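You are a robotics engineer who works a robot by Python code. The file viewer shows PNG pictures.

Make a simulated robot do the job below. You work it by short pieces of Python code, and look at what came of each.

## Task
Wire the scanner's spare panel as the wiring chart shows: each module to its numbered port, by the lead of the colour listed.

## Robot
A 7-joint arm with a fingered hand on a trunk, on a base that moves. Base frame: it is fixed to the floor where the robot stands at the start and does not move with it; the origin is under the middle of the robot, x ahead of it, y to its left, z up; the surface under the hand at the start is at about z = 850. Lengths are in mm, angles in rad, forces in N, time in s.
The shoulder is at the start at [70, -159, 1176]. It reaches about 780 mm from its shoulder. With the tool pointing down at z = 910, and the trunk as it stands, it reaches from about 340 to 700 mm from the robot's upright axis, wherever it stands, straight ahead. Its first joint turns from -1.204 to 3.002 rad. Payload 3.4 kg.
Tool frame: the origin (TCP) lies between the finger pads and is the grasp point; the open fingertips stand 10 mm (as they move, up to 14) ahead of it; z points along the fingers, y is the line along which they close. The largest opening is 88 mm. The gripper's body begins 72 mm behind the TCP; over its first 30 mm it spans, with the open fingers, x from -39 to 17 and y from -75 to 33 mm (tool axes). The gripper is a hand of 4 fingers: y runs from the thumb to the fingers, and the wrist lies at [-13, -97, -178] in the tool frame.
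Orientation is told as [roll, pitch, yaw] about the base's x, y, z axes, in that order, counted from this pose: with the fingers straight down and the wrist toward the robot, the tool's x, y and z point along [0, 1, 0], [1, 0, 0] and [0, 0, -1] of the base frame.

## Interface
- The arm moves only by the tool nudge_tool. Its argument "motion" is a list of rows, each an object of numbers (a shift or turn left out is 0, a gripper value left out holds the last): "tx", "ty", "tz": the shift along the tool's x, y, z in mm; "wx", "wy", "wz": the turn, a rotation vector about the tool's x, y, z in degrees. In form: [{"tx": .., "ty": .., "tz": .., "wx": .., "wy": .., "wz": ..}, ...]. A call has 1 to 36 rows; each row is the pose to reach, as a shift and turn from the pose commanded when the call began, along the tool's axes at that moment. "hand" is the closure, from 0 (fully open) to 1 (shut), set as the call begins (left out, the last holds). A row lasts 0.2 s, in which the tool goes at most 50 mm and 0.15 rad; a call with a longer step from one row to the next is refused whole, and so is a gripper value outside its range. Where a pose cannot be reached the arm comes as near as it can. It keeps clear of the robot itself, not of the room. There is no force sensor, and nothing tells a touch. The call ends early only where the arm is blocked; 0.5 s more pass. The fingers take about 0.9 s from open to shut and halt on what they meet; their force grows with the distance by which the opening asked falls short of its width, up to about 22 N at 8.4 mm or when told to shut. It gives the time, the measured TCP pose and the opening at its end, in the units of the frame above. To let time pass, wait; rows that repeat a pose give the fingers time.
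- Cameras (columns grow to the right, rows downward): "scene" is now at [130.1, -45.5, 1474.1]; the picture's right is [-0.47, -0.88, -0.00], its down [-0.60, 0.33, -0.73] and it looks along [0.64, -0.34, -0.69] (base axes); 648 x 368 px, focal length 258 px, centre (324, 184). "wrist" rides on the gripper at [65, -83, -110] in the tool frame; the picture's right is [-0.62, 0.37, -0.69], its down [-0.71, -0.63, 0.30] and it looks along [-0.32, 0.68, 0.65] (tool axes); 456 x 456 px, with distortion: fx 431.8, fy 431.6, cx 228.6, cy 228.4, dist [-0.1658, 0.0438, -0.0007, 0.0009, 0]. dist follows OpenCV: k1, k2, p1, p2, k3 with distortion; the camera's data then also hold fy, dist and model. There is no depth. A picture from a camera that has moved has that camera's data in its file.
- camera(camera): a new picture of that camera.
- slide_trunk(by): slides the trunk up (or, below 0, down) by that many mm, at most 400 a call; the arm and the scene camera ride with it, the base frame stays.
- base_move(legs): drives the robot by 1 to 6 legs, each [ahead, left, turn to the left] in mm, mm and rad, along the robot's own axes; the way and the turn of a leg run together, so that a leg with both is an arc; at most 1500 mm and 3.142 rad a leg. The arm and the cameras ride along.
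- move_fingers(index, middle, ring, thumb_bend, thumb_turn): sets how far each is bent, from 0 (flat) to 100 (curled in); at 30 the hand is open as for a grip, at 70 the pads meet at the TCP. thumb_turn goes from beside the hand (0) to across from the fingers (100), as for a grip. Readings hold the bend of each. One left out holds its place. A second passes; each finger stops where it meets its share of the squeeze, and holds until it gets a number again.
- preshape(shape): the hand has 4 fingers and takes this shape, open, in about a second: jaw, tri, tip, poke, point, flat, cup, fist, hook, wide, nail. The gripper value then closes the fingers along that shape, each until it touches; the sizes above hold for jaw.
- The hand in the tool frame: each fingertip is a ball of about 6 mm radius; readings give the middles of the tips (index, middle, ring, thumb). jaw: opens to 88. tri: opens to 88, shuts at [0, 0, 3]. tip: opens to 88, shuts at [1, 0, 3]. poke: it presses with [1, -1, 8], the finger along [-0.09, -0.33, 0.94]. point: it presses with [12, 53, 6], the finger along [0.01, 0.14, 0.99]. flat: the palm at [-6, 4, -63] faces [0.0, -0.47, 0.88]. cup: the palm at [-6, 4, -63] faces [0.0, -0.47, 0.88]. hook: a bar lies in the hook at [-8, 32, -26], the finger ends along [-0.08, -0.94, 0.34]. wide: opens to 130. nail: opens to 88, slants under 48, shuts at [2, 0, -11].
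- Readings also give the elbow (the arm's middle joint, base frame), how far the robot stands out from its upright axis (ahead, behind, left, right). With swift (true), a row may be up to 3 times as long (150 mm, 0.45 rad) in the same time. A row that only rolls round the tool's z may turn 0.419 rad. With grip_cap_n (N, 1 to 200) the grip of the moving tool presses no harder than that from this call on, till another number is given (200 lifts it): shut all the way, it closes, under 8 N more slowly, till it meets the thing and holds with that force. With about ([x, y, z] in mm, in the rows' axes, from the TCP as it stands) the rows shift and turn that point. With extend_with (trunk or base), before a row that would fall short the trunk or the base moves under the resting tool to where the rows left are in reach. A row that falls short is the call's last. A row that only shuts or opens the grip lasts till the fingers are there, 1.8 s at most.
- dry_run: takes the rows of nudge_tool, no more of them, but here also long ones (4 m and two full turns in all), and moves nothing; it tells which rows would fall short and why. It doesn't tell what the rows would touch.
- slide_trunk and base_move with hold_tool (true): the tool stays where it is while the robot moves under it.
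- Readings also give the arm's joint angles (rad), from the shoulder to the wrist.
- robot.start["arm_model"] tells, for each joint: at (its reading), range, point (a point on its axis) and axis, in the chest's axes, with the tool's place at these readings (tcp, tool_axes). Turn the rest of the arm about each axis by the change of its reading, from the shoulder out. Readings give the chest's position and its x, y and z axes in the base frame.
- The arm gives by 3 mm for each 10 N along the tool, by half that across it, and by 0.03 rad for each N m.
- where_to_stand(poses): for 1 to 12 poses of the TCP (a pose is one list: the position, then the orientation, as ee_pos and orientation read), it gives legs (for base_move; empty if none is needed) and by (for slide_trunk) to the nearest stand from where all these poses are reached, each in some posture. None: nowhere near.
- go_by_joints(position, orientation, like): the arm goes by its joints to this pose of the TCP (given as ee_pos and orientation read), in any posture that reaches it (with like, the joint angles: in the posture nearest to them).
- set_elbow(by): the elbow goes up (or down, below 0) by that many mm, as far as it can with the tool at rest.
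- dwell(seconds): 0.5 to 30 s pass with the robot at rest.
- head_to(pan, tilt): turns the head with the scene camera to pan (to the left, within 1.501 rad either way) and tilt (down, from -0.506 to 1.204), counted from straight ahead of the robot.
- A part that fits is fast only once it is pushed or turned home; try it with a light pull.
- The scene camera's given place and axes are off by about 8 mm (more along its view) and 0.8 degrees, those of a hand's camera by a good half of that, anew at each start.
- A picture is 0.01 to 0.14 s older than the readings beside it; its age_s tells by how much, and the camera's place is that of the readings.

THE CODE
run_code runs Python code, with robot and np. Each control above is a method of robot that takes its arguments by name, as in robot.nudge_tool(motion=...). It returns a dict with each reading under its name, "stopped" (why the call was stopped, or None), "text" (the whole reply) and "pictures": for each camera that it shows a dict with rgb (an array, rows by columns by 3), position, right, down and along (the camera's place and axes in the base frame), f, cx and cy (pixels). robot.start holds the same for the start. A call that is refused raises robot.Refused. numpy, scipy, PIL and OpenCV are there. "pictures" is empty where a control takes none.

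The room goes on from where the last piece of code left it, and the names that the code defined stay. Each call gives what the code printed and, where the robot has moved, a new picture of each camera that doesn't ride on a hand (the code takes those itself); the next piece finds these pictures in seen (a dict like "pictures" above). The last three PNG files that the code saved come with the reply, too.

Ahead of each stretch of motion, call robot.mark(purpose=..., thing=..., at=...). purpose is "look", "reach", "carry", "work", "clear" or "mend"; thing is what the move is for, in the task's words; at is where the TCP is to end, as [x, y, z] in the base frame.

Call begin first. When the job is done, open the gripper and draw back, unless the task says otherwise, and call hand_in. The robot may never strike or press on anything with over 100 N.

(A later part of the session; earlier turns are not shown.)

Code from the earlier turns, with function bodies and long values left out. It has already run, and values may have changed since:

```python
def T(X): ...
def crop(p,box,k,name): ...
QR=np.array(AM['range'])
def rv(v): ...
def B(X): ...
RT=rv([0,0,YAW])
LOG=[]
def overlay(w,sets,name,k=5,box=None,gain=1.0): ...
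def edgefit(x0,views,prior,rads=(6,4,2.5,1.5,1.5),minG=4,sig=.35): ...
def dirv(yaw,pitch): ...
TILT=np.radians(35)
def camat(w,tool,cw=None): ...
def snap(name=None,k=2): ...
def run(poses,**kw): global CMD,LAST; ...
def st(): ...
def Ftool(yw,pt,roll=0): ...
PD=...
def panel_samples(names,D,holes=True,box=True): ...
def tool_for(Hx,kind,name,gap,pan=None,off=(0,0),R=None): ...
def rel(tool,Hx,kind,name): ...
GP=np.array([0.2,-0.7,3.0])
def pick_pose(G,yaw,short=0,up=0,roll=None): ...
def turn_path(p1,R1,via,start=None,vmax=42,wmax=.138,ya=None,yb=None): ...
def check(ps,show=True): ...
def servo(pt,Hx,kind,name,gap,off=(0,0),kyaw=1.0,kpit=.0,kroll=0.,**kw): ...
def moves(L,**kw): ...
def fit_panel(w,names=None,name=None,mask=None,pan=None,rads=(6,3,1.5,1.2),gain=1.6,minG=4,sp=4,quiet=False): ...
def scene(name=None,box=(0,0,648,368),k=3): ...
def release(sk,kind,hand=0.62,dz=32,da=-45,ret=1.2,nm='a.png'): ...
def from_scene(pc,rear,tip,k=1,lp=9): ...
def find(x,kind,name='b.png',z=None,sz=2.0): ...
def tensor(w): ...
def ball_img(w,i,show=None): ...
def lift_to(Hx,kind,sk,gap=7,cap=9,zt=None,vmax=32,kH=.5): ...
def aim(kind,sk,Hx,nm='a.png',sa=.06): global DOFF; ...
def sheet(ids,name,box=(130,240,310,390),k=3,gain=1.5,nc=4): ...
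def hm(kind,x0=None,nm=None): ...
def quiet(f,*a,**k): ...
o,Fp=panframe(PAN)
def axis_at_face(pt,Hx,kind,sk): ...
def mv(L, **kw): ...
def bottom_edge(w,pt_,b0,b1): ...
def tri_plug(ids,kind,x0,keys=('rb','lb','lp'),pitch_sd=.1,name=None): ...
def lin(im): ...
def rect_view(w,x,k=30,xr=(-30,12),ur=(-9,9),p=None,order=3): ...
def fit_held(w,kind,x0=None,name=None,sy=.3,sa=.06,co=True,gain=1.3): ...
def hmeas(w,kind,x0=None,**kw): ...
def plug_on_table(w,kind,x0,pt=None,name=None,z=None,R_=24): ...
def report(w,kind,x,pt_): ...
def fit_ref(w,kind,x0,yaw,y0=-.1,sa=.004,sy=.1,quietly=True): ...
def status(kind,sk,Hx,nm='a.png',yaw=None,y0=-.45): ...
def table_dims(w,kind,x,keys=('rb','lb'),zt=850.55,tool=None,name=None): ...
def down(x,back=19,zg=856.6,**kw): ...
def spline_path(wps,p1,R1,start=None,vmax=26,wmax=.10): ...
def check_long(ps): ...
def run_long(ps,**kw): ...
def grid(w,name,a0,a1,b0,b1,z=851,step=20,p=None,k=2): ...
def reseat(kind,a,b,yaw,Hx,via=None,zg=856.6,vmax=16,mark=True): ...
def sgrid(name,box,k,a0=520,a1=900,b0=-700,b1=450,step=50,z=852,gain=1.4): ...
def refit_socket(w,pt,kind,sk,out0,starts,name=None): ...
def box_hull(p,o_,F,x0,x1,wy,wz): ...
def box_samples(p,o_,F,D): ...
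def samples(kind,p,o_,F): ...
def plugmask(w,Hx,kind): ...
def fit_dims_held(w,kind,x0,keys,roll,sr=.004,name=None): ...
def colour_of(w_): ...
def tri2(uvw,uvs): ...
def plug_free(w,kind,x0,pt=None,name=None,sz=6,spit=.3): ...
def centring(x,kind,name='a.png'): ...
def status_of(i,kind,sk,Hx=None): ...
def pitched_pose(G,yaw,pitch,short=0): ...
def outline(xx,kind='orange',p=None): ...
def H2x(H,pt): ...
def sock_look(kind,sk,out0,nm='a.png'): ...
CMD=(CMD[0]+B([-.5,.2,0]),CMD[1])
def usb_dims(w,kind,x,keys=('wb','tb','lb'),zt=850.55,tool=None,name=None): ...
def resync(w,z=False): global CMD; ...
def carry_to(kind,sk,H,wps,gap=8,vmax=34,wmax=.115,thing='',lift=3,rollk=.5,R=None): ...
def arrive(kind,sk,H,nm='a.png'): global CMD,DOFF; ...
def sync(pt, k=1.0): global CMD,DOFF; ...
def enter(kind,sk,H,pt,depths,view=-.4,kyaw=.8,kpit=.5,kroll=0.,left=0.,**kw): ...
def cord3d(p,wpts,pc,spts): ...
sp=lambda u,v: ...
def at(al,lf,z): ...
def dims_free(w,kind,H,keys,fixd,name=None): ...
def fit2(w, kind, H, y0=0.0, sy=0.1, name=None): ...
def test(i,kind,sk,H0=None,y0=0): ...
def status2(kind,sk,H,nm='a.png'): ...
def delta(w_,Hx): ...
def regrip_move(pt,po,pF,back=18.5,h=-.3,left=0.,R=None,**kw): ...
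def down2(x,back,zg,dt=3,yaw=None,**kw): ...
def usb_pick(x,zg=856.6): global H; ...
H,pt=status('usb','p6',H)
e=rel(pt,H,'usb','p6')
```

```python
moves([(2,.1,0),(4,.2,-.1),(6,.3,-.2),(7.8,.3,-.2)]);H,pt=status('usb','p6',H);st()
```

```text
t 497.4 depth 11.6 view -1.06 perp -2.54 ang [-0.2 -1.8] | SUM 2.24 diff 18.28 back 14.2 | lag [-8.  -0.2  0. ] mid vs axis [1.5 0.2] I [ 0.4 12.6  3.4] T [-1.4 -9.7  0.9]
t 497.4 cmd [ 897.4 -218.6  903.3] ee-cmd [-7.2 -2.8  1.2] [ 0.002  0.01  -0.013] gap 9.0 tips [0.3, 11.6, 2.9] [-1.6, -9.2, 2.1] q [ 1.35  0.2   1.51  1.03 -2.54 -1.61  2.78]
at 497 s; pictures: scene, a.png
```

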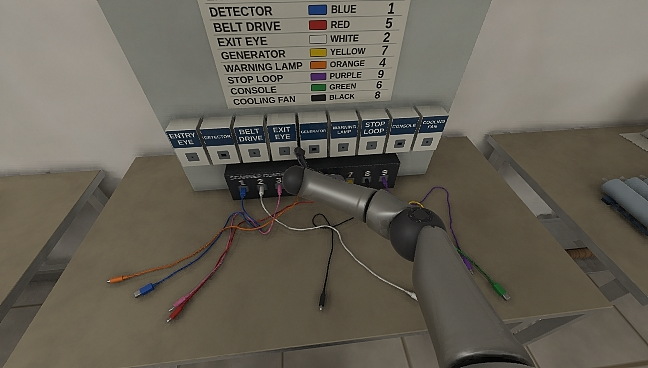

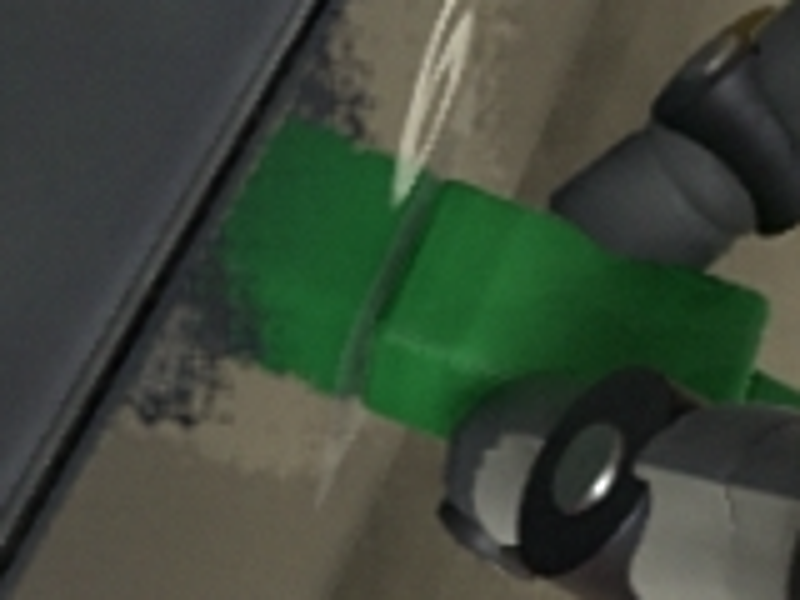

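```python
robot.mark(purpose='work',thing='light pull on the green plug',at=(CMD[0]+Fp@[-12,-2.5,.5]).tolist())
moves([(-4,-1,.2),(-8,-2,.4),(-12,-2.7,.5)]);H,pt=status('usb','p6',np.r_[GP+Ftool(-.05,TILT+.05)[:,0]*16,-.05,TILT+.05,0],'b.png');st()
```

```text
t 498.4 depth 12.4 view -0.56 perp -1.55 ang [-0.8 -1.1] | SUM 2.76 diff 17.46 back 16.2 | lag [1.8 1.7 0.4] mid vs axis [0.9 1.1] I [ 0.5 12.   3.5] T [ 0.2 -9.5  2. ]
t 498.4 cmd [ 885.4 -221.3  903.8] ee-cmd [1.4 0.7 0.9] [ 0.005  0.006 -0.003] gap 8.7 tips [-0.6, 10.7, 2.7] [0.1, -9.7, 2.5] q [ 1.36  0.24  1.5   1.1  -2.54 -1.63  2.81]
at 498 s; pictures: scene, b.png
```

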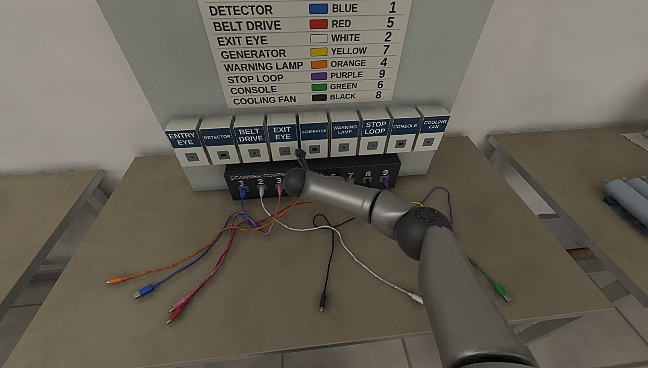

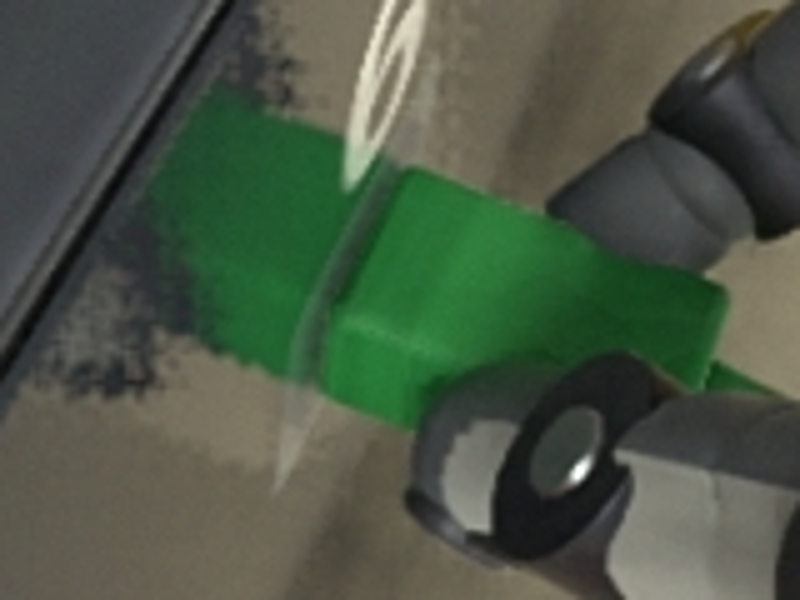

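```python
w,pt=release('p6','usb',hand=0.72,ret=1.8,dz=40,da=-55)
crop(w,(0,0,456,456),2,'w.png')
pc=sgrid('s.png',(330,150,560,330),5,a0=500)
```

```text
t 500.4 cmd [ 832.2 -221.3  943.8] ee-cmd [ 1.8 -0.2  0.4] [ 0.002  0.005 -0.009] gap 25.1 tips [0.3, 18.9, 3.6] [0.1, -18.6, 1.9] q [ 1.42  0.39  1.52  1.49 -2.48 -1.84  2.9 ]
panel p5 p9 tool corr [ 0.68 -0.15 -0.61] [ 0.     0.002 -0.005] sd [0.16 0.08 0.3 ] n,med (148, 0.08)
socketed out 0.3 axis left,up [-1.4 -2.4] sd [0.6 1.2] off [ 0.15 -0.11  0.01] 62 0.16
at 500 s; pictures: scene, a.png, w.png, s.png
```

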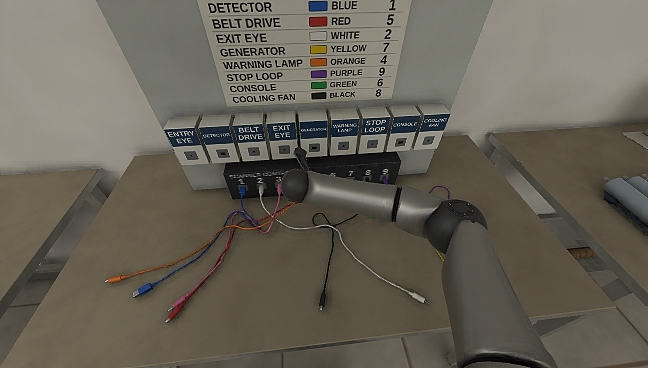

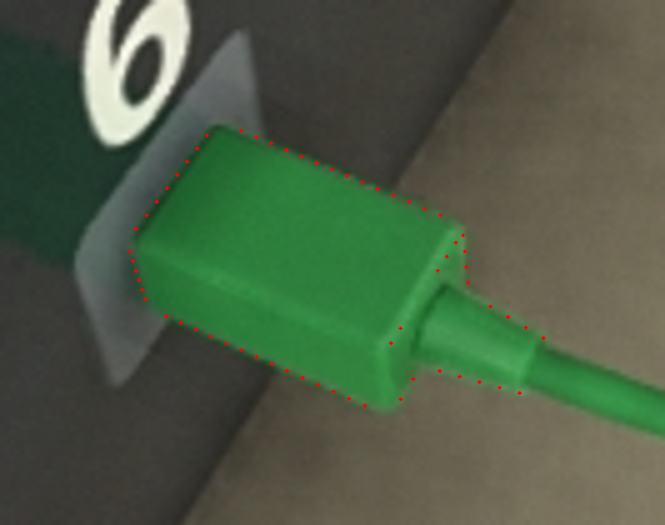

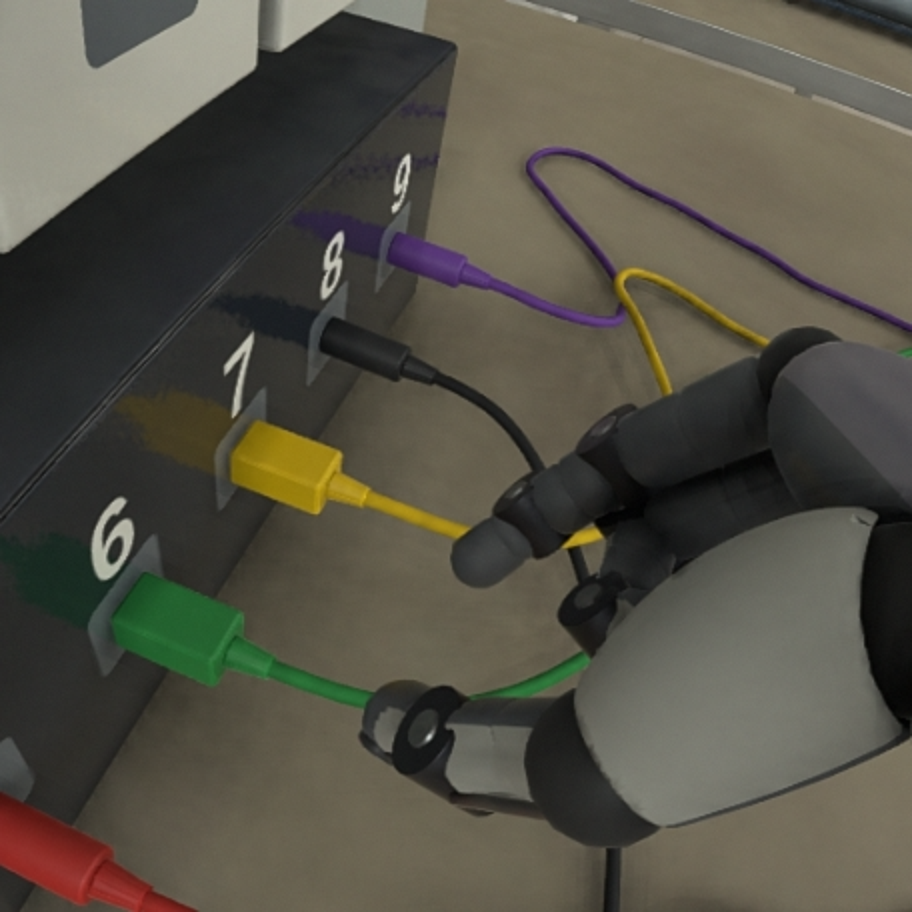

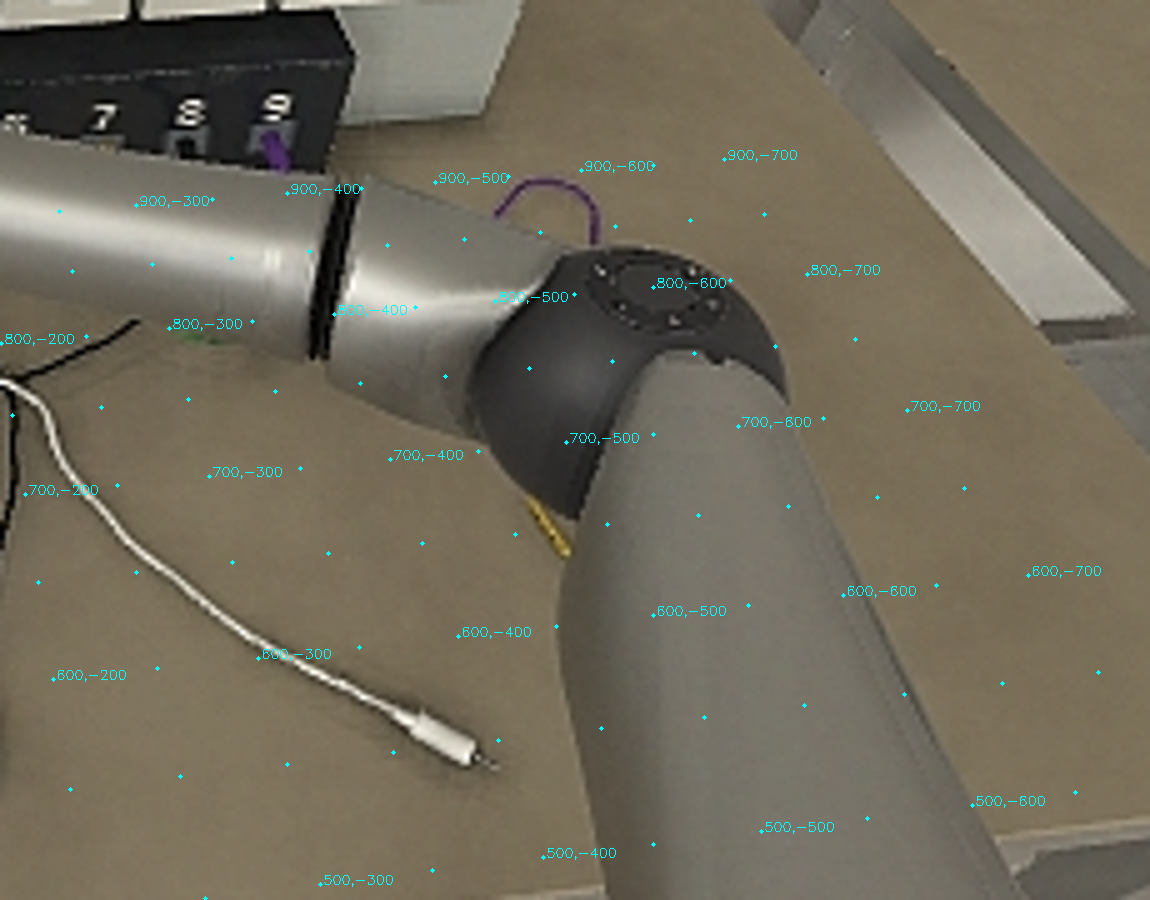

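```python
print(QR.T.round(2))
xs=from_scene(pc,(494,283),(509,300),k=1,lp=12)
sync(pt,.6)
x=np.r_[xs[:2],856.2,xs[3],0,0]
G=x[:3]-dirv(x[3],0)*18;p1,R1=pick_pose(G,x[3],short=45,up=8)
ps=turn_path(p1,R1,[B([720,-300,990]),B([630,-560,965])]);check(ps)
```

```text
[[-1.15 -0.4  -2.57  0.03 -2.86 -2.01 -3.  ]
 [ 2.97  2.57  2.57  2.51  2.86  2.01  3.  ]]
scene: front [ 536.3 -575.7  856.5] yaw 196 len 43
28 rows; every row is in reach | model end q [ 1.57  1.07  1.07  0.87 -0.96 -1.97 -1.89] margin 0.03
at 500 s; pictures: scene
```

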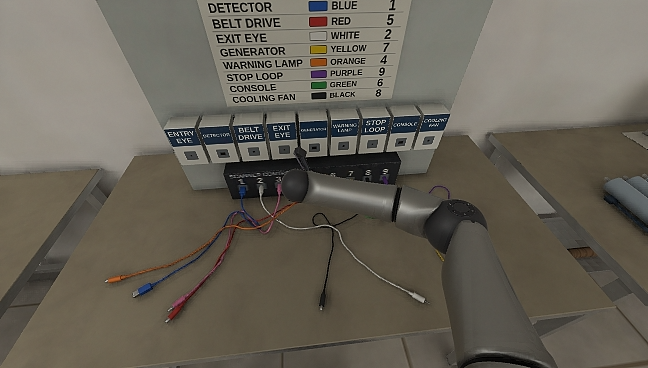

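```python
robot.mark(purpose='reach',thing='green lead, free plug',at=B(G).tolist())
run(ps);st()
w=snap('w.png');x,med=plug_on_table(w,'usb',x,name='a.png');pc=sgrid('s.png',(300,150,530,330),5,a0=500)
```

```text
t 506.4 cmd [ 579.5 -560.6  903.3] ee-cmd [-2.6  0.1 -0.2] [ 0.001  0.005 -0.005] gap 25.1 tips [0.3, 18.9, 3.6] [0.1, -18.6, 1.9] q [ 1.52  1.1   1.18  0.91 -1.01 -1.99 -1.84]
plug [ 540.9 -580.1  856.5] yaw,pitch [197.   -0.4   0.9] n 76 med 0.13
at 506 s; pictures: scene, w.png, a.png, s.png
```

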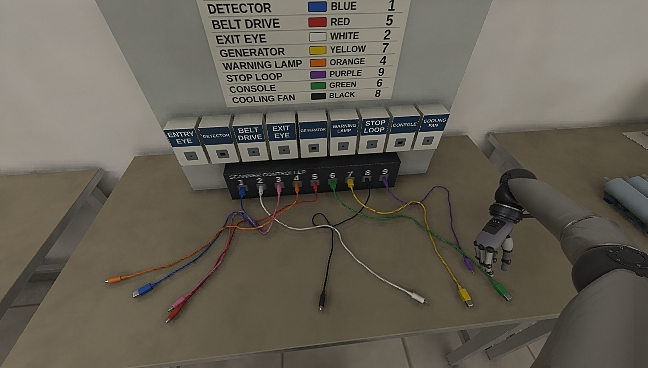

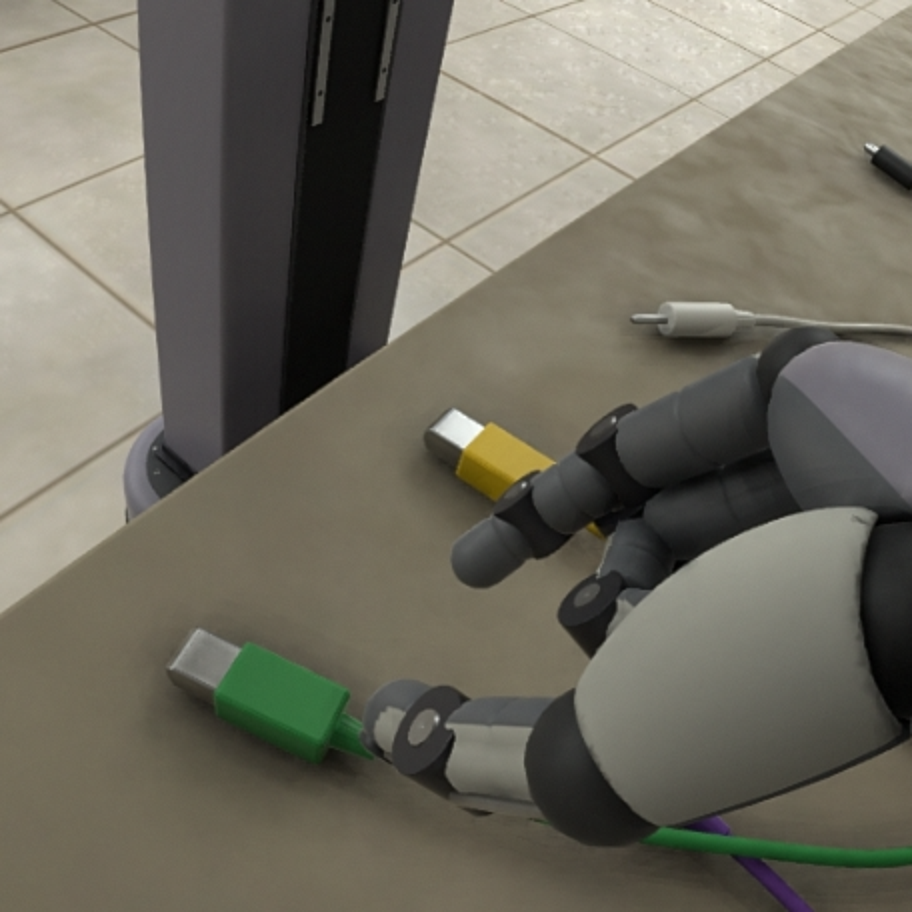

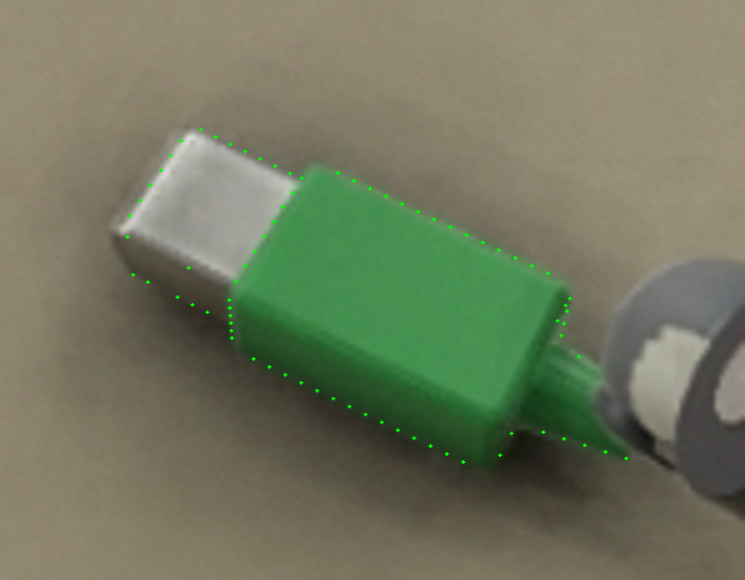

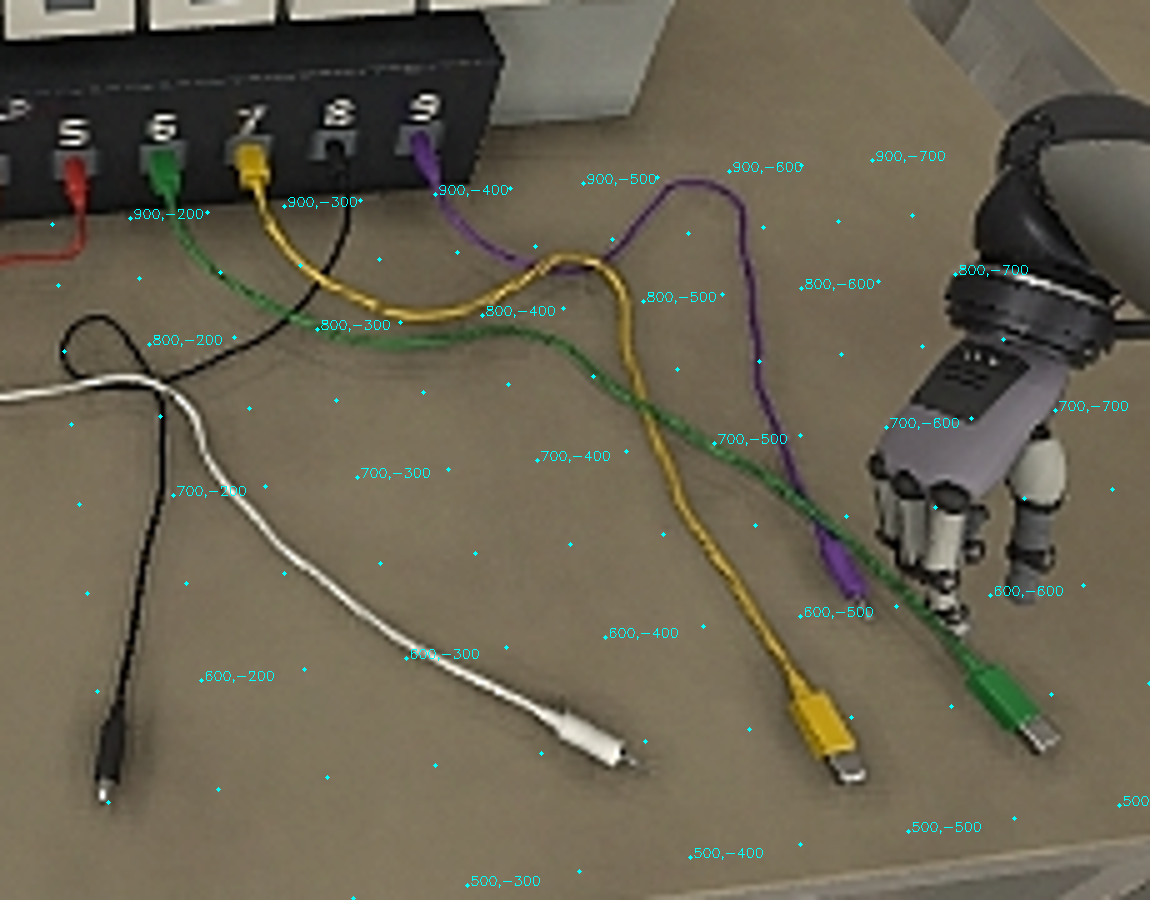

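```python
resync(w);usb_pick(x,zg=856.8)
```

```text
t 508.2 cmd [ 559.7 -573.5  859. ] ee-cmd [-1.   1.7  1.6] [ 0.008  0.004 -0.007] gap 25.1 tips [1.6, 18.1, 3.0] [0.1, -18.6, 1.9] q [ 1.41  1.04  1.13  0.8  -1.   -1.94 -1.95]
plug [ 539.5 -580.3  855.7] yaw,pitch [197.7  -0.4  -0.1] n 66 med 0.25
mid in plug [-19.3  -0.1   2.1]
at 508 s; pictures: scene
```

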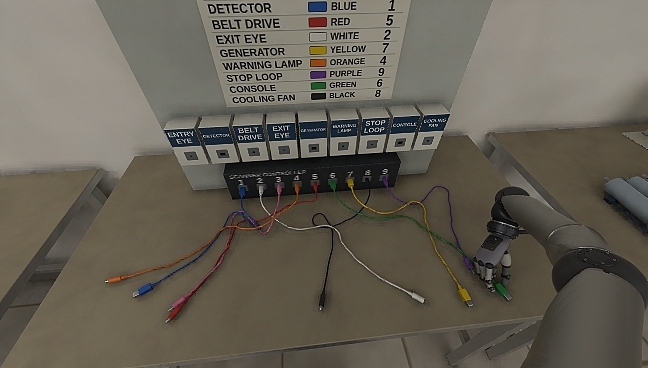

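```python
import inspect
st();pc=scene('s.png');w=snap('w.png')
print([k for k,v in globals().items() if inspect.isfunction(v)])
```

```text
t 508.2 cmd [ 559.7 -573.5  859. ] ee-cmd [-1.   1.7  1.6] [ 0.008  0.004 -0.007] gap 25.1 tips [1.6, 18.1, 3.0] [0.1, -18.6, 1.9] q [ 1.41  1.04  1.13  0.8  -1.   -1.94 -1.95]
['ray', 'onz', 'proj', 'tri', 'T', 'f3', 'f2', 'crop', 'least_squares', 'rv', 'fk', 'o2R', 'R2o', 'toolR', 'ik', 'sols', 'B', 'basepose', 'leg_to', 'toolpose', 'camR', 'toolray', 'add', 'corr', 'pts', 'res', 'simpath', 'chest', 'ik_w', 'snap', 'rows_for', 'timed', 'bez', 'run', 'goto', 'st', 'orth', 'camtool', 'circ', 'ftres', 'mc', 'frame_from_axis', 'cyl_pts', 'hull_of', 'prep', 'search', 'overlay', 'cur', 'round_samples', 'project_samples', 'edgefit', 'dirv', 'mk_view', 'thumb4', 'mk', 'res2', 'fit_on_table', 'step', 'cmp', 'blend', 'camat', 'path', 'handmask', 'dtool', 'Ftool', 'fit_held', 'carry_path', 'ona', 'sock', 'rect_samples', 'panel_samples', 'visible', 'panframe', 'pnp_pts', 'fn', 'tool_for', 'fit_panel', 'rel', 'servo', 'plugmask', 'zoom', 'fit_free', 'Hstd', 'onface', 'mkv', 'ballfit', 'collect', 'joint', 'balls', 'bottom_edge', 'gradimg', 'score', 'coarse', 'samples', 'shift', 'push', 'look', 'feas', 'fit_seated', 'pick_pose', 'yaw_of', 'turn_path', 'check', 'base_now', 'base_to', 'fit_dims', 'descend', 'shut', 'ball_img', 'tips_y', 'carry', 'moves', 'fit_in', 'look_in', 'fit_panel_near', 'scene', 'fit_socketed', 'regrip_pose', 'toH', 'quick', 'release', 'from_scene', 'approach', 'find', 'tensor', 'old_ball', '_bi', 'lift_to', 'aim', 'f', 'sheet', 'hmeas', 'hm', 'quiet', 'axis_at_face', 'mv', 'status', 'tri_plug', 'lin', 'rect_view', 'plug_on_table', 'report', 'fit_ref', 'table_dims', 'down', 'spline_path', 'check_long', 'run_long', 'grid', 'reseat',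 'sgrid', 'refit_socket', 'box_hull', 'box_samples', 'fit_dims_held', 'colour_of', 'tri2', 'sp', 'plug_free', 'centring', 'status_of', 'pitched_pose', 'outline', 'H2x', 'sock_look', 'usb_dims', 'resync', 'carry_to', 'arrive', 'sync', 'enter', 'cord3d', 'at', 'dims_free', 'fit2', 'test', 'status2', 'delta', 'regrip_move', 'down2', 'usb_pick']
at 508 s; pictures: s.png, w.png
```

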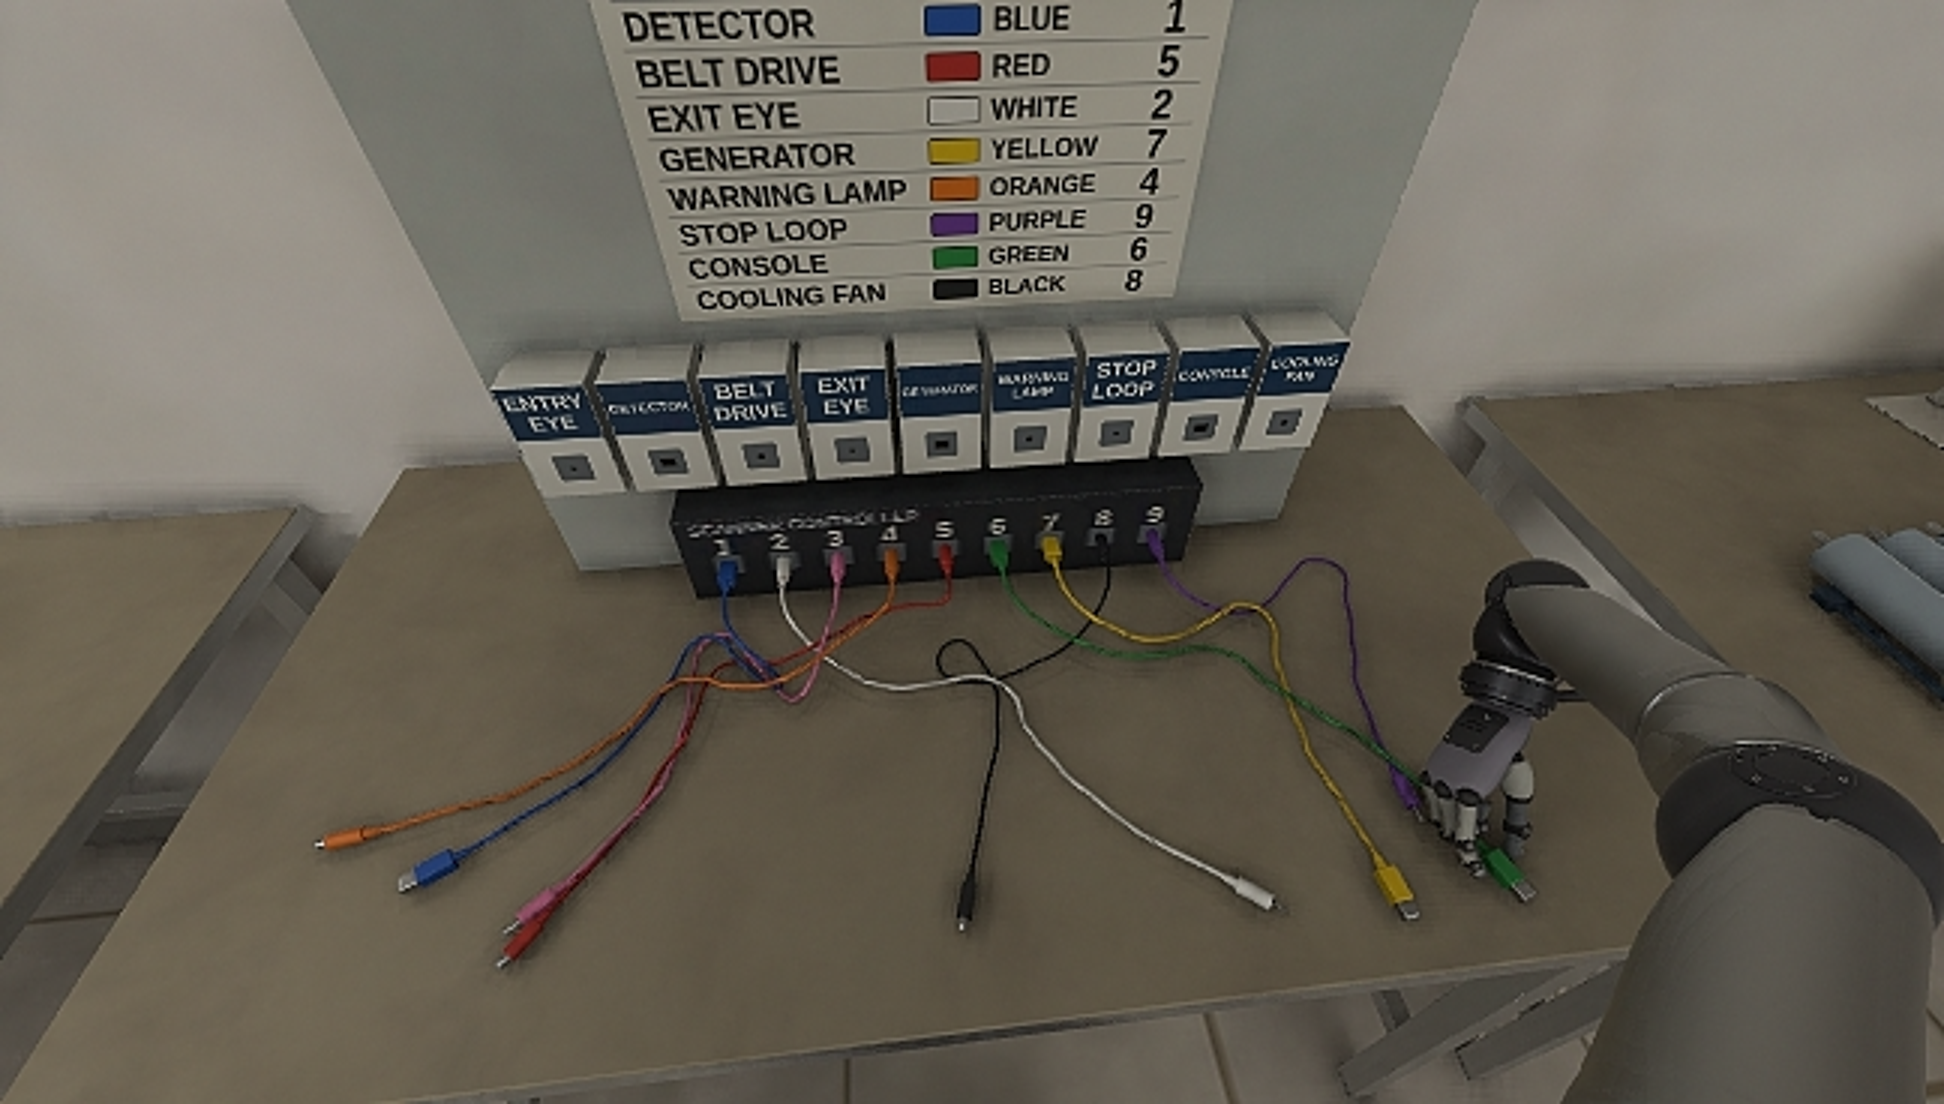

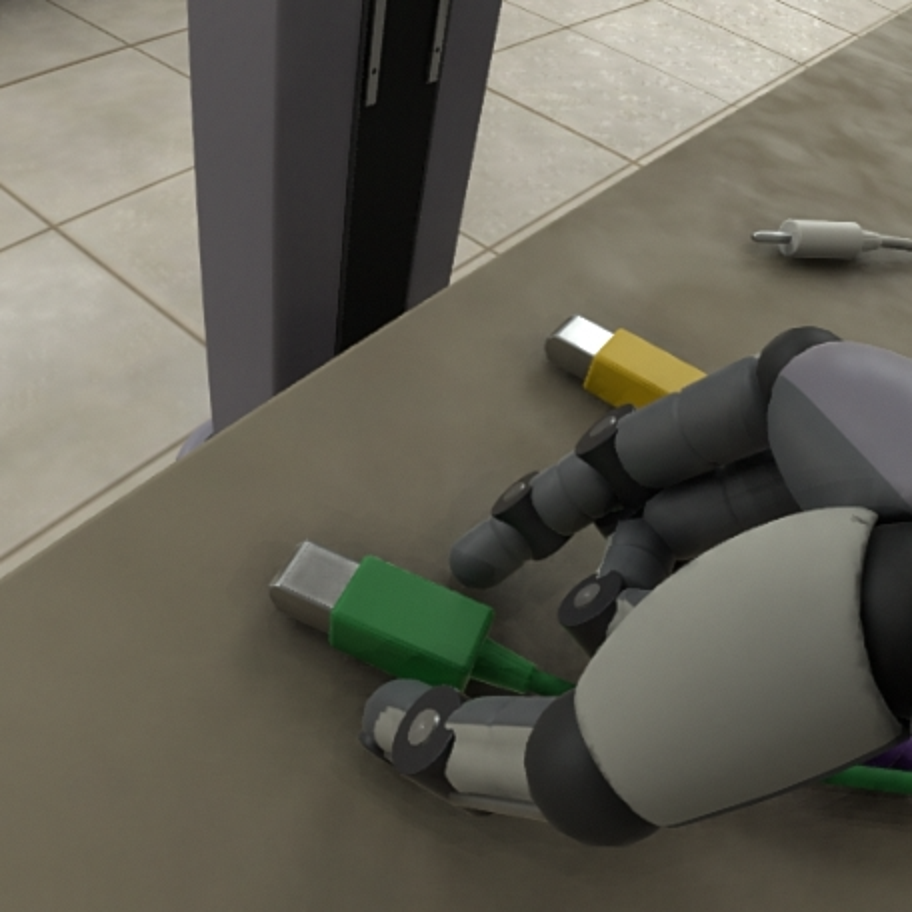

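```python
crop(pc,(385,175,495,285),9,'s.png')
run([CMD]*3,hand=1.0);st()
H=hm('usb',np.r_[GP+Ftool(0,TILT+.05)[:,0]*18,0,TILT+.05,0]);H=fit_held(LOG[-1],'usb',H,name='a.png')
```

```text
t 510.0 cmd [ 559.7 -573.5  859. ] ee-cmd [-1.2  1.2  1.3] [ 0.008  0.006 -0.006] gap 10.3 tips [1.0, 11.2, 3.0] [-0.4, -12.1, 1.4] q [ 1.41  1.04  1.13  0.8  -1.   -1.94 -1.95]
uI 9.95 uT -9.64 SUM 0.32 diff 19.59 mid [-18.5  -0.2   0. ] ang [-3.3  6.8  5.2] I [ 0.7 11.4  3.6] T [ -0.3 -12.6   1.6]
held [14.   -1.93 14.81] yaw,pitch(,roll) [-3.5  6.4  5.5] mid in plug [-18.5  -0.2   0. ] span 23.9 n 62 med 0.25
at 510 s; pictures: scene, s.png, a.png
```

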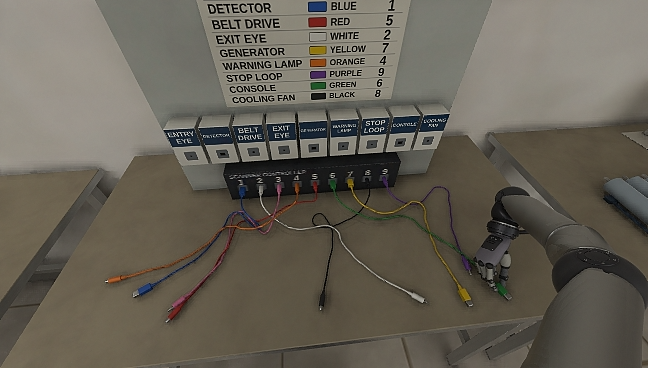

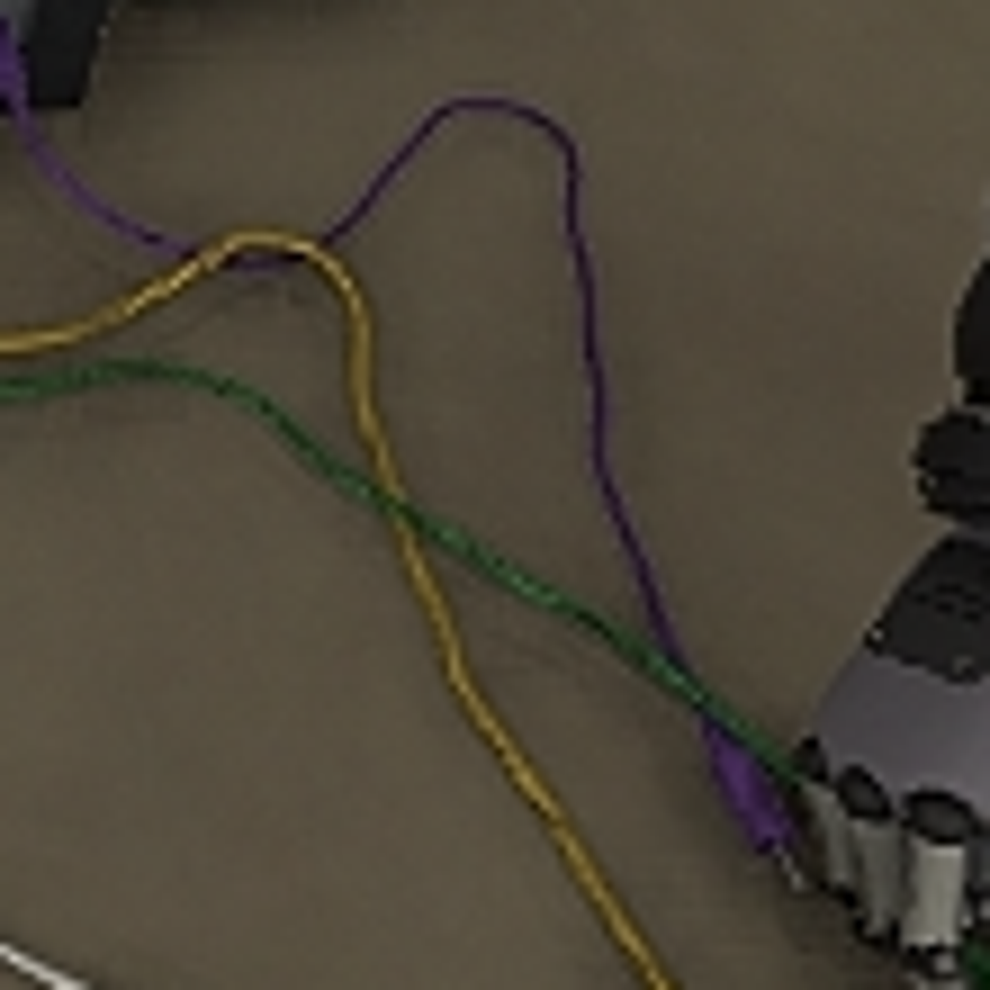

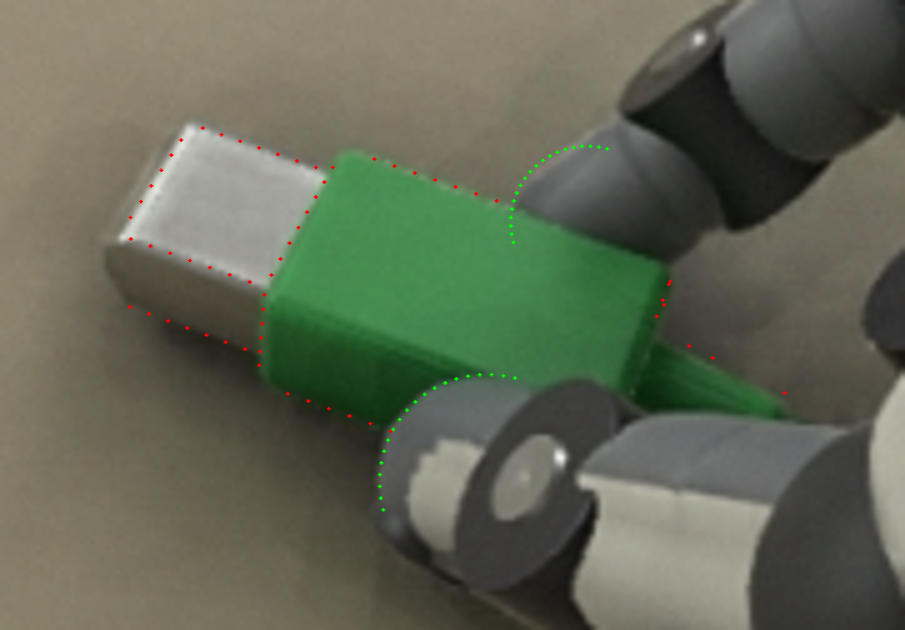

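```python
Hc=H.copy();Hc[3]*=.5;Hc[4]=TILT+np.radians(4);Hc[5]=np.radians(2)
ps=carry_to('usb','m8',Hc,[(575,-560,890,190),(610,-520,935,150),(660,-470,985,100),(740,-425,1025,50),(820,-409,1036,12)],gap=15)
wr=np.array([T(p_+R_@[-13,-97,-178]) for p_,R_ in ps]);print('wrist max a',wr[:,0].max().round(),len(ps))
cm=np.array([T(p_+R_@[65,-83,-110]) for p_,R_ in ps]);print('cam max a',cm[:,0].max().round())
ok=check_long(ps);check(ps[::2] if len(ps)>36 else ps)
```

```text
wrist max a 738.0 34
cam max a 841.0
34 rows; every row is in reach
34 rows; every row is in reach | model end q [ 1.66  0.86  1.46  1.59 -2.42 -1.6   2.56] margin 0.03
at 510 s; pictures: scene
```

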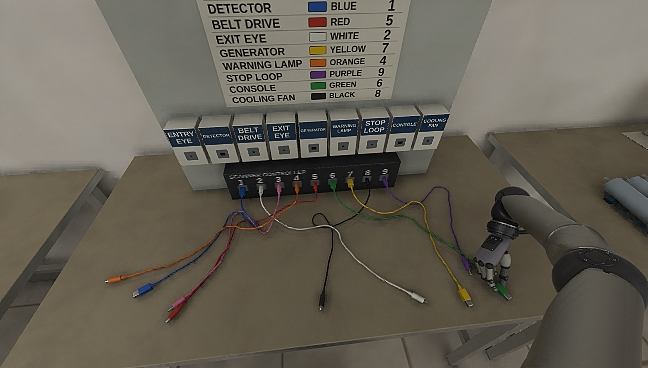

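```python
robot.mark(purpose='carry',thing='green lead to CONSOLE module',at=tool_for(H,'usb','m8',-12.9)[0].tolist())
run_long(ps);st()
w=snap('w.png')
H=fit_held(w,'usb',Hc,name='a.png');pt=fit_panel(w,mask=plugmask(w,H,'usb'),name='b.png',rads=(9,6,3,1.5,1.2));e=rel(pt,H,'usb','m8')
```

```text
t 517.3 cmd [ 857.5 -409.2 1036.1] ee-cmd [-1.9 -2.  -0.7] [ 0.006  0.005 -0.009] gap 11.9 tips [-0.6, 10.6, 3.2] [1.5, -12.8, 1.7] q [ 1.58  0.86  1.57  1.59 -2.47 -1.64  2.53]
held [14.59 -1.23 14.32] yaw,pitch(,roll) [-1.3  1.7  2.1] mid in plug [-18.4  -0.3   0.8] span 23.8 n 63 med 0.12
panel p9 m9 tool corr [-0.34 -0.92 -0.15] [ 0.002  0.004 -0.007] sd [0.1  0.14 0.2 ] n,med (109, 0.1)
tip rel socket (in,left,up) [-15.97  -2.85   0.66] axis left,up deg [-1.1  2. ] roll 1.3
at 517 s; pictures: scene, w.png, a.png, b.png
```

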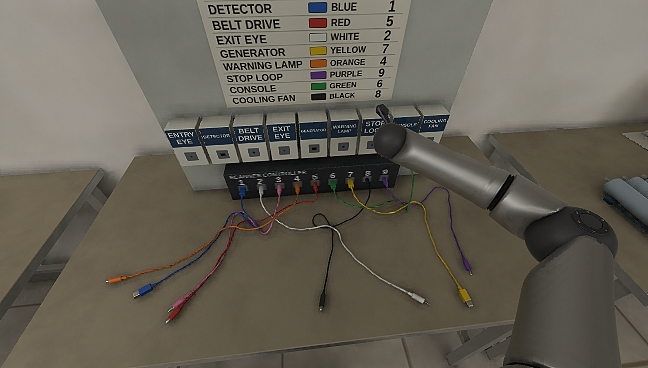

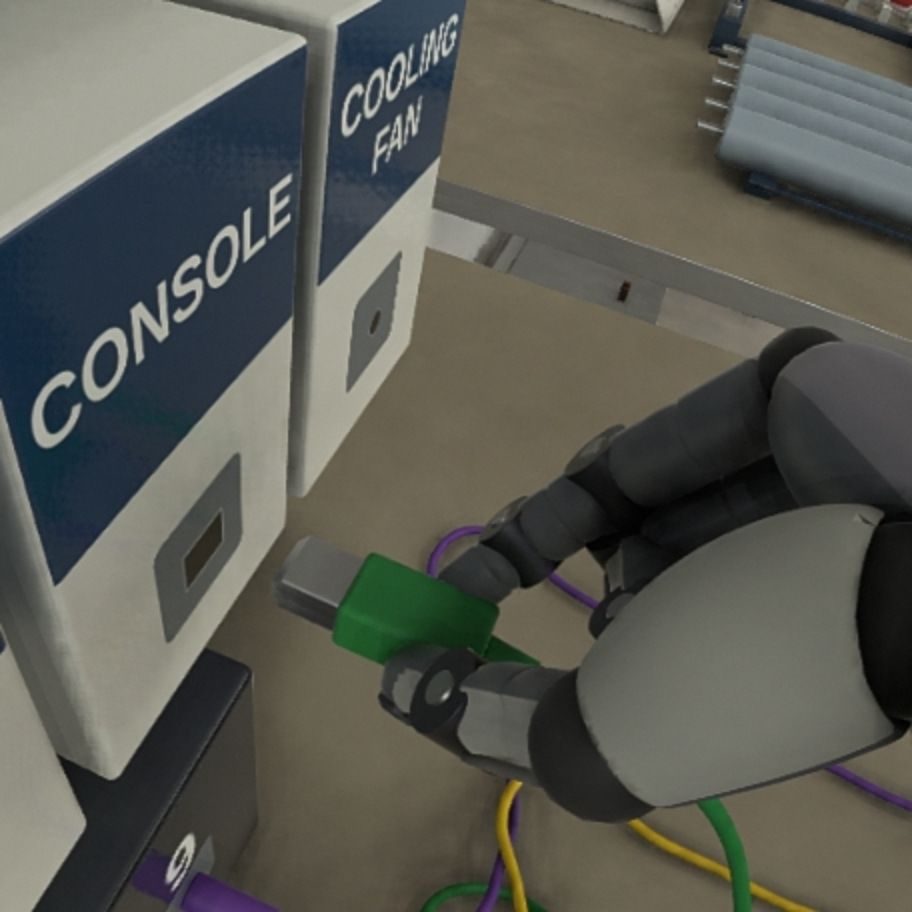

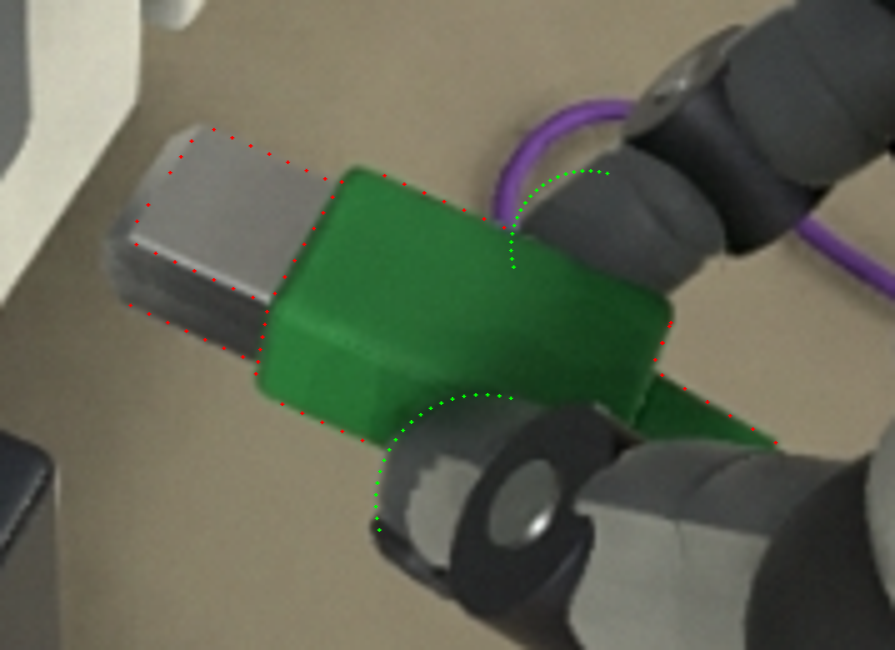

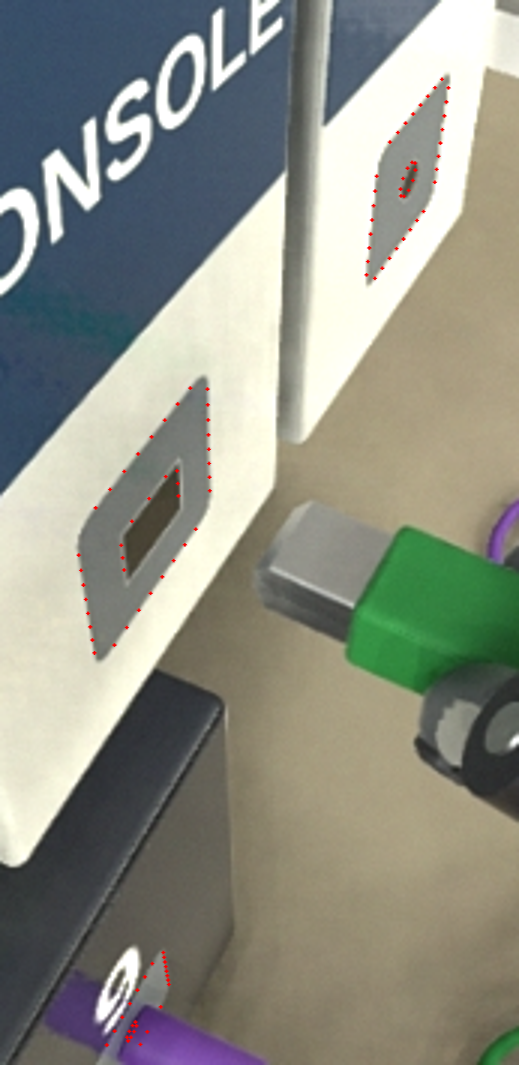

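```python
def fit_mod(ws,names_l,keys=('wm','hhm','uw','uh','rbar'),masks=None,sr=.003):
    n=len(ws);x0=np.r_[[PD[k] for k in keys],np.zeros(6*n)];nk=len(keys);views=[]
    for j,(w,names) in enumerate(zip(ws,names_l)):
        def fn(x,j=j,w=w,names=names):
            D=dict(PD);D.update(zip(keys,x[:nk]));y=x[nk+6*j:nk+6*j+6];t_=w['ptool']
            return camat(w,(t_[0]+RT@y[:3],rv(RT@y[3:])@t_[1])),o,Fp,panel_samples(names,D)
        views.append((w,fn,None if masks is None else masks[j]))
    x,sd,info=edgefit(x0,views,lambda x:(x-x0)/np.r_[[1]*nk,np.tile([4,4,4,sr,sr,sr],n)],rads=(2,1.5,1.2))
    print(dict(zip(keys,x[:nk].round(2))),'sd',sd[:nk].round(2));print(x[nk:].reshape(n,6).round(3),sd[nk:].reshape(n,6).round(3),[(i_['n'],round(i_['med'],2)) for i_ in info]);return x,info
x,info=fit_mod([w],[['m8','m9']]);overlay(w,[(info[0]['uv'],(255,0,0))],'b.png',6,gain=1.3)
```

```text
{'wm': np.float64(14.51), 'hhm': np.float64(13.89), 'uw': np.float64(6.03), 'uh': np.float64(3.53), 'rbar': np.float64(2.87)} sd [0.06 0.11 0.21 0.3  0.31]
[[ 0.022 -0.005 -0.04   0.    -0.    -0.   ]] [[0.211 0.272 0.497 0.002 0.003 0.001]] [(81, 0.07)]
at 517 s; pictures: b.png
```

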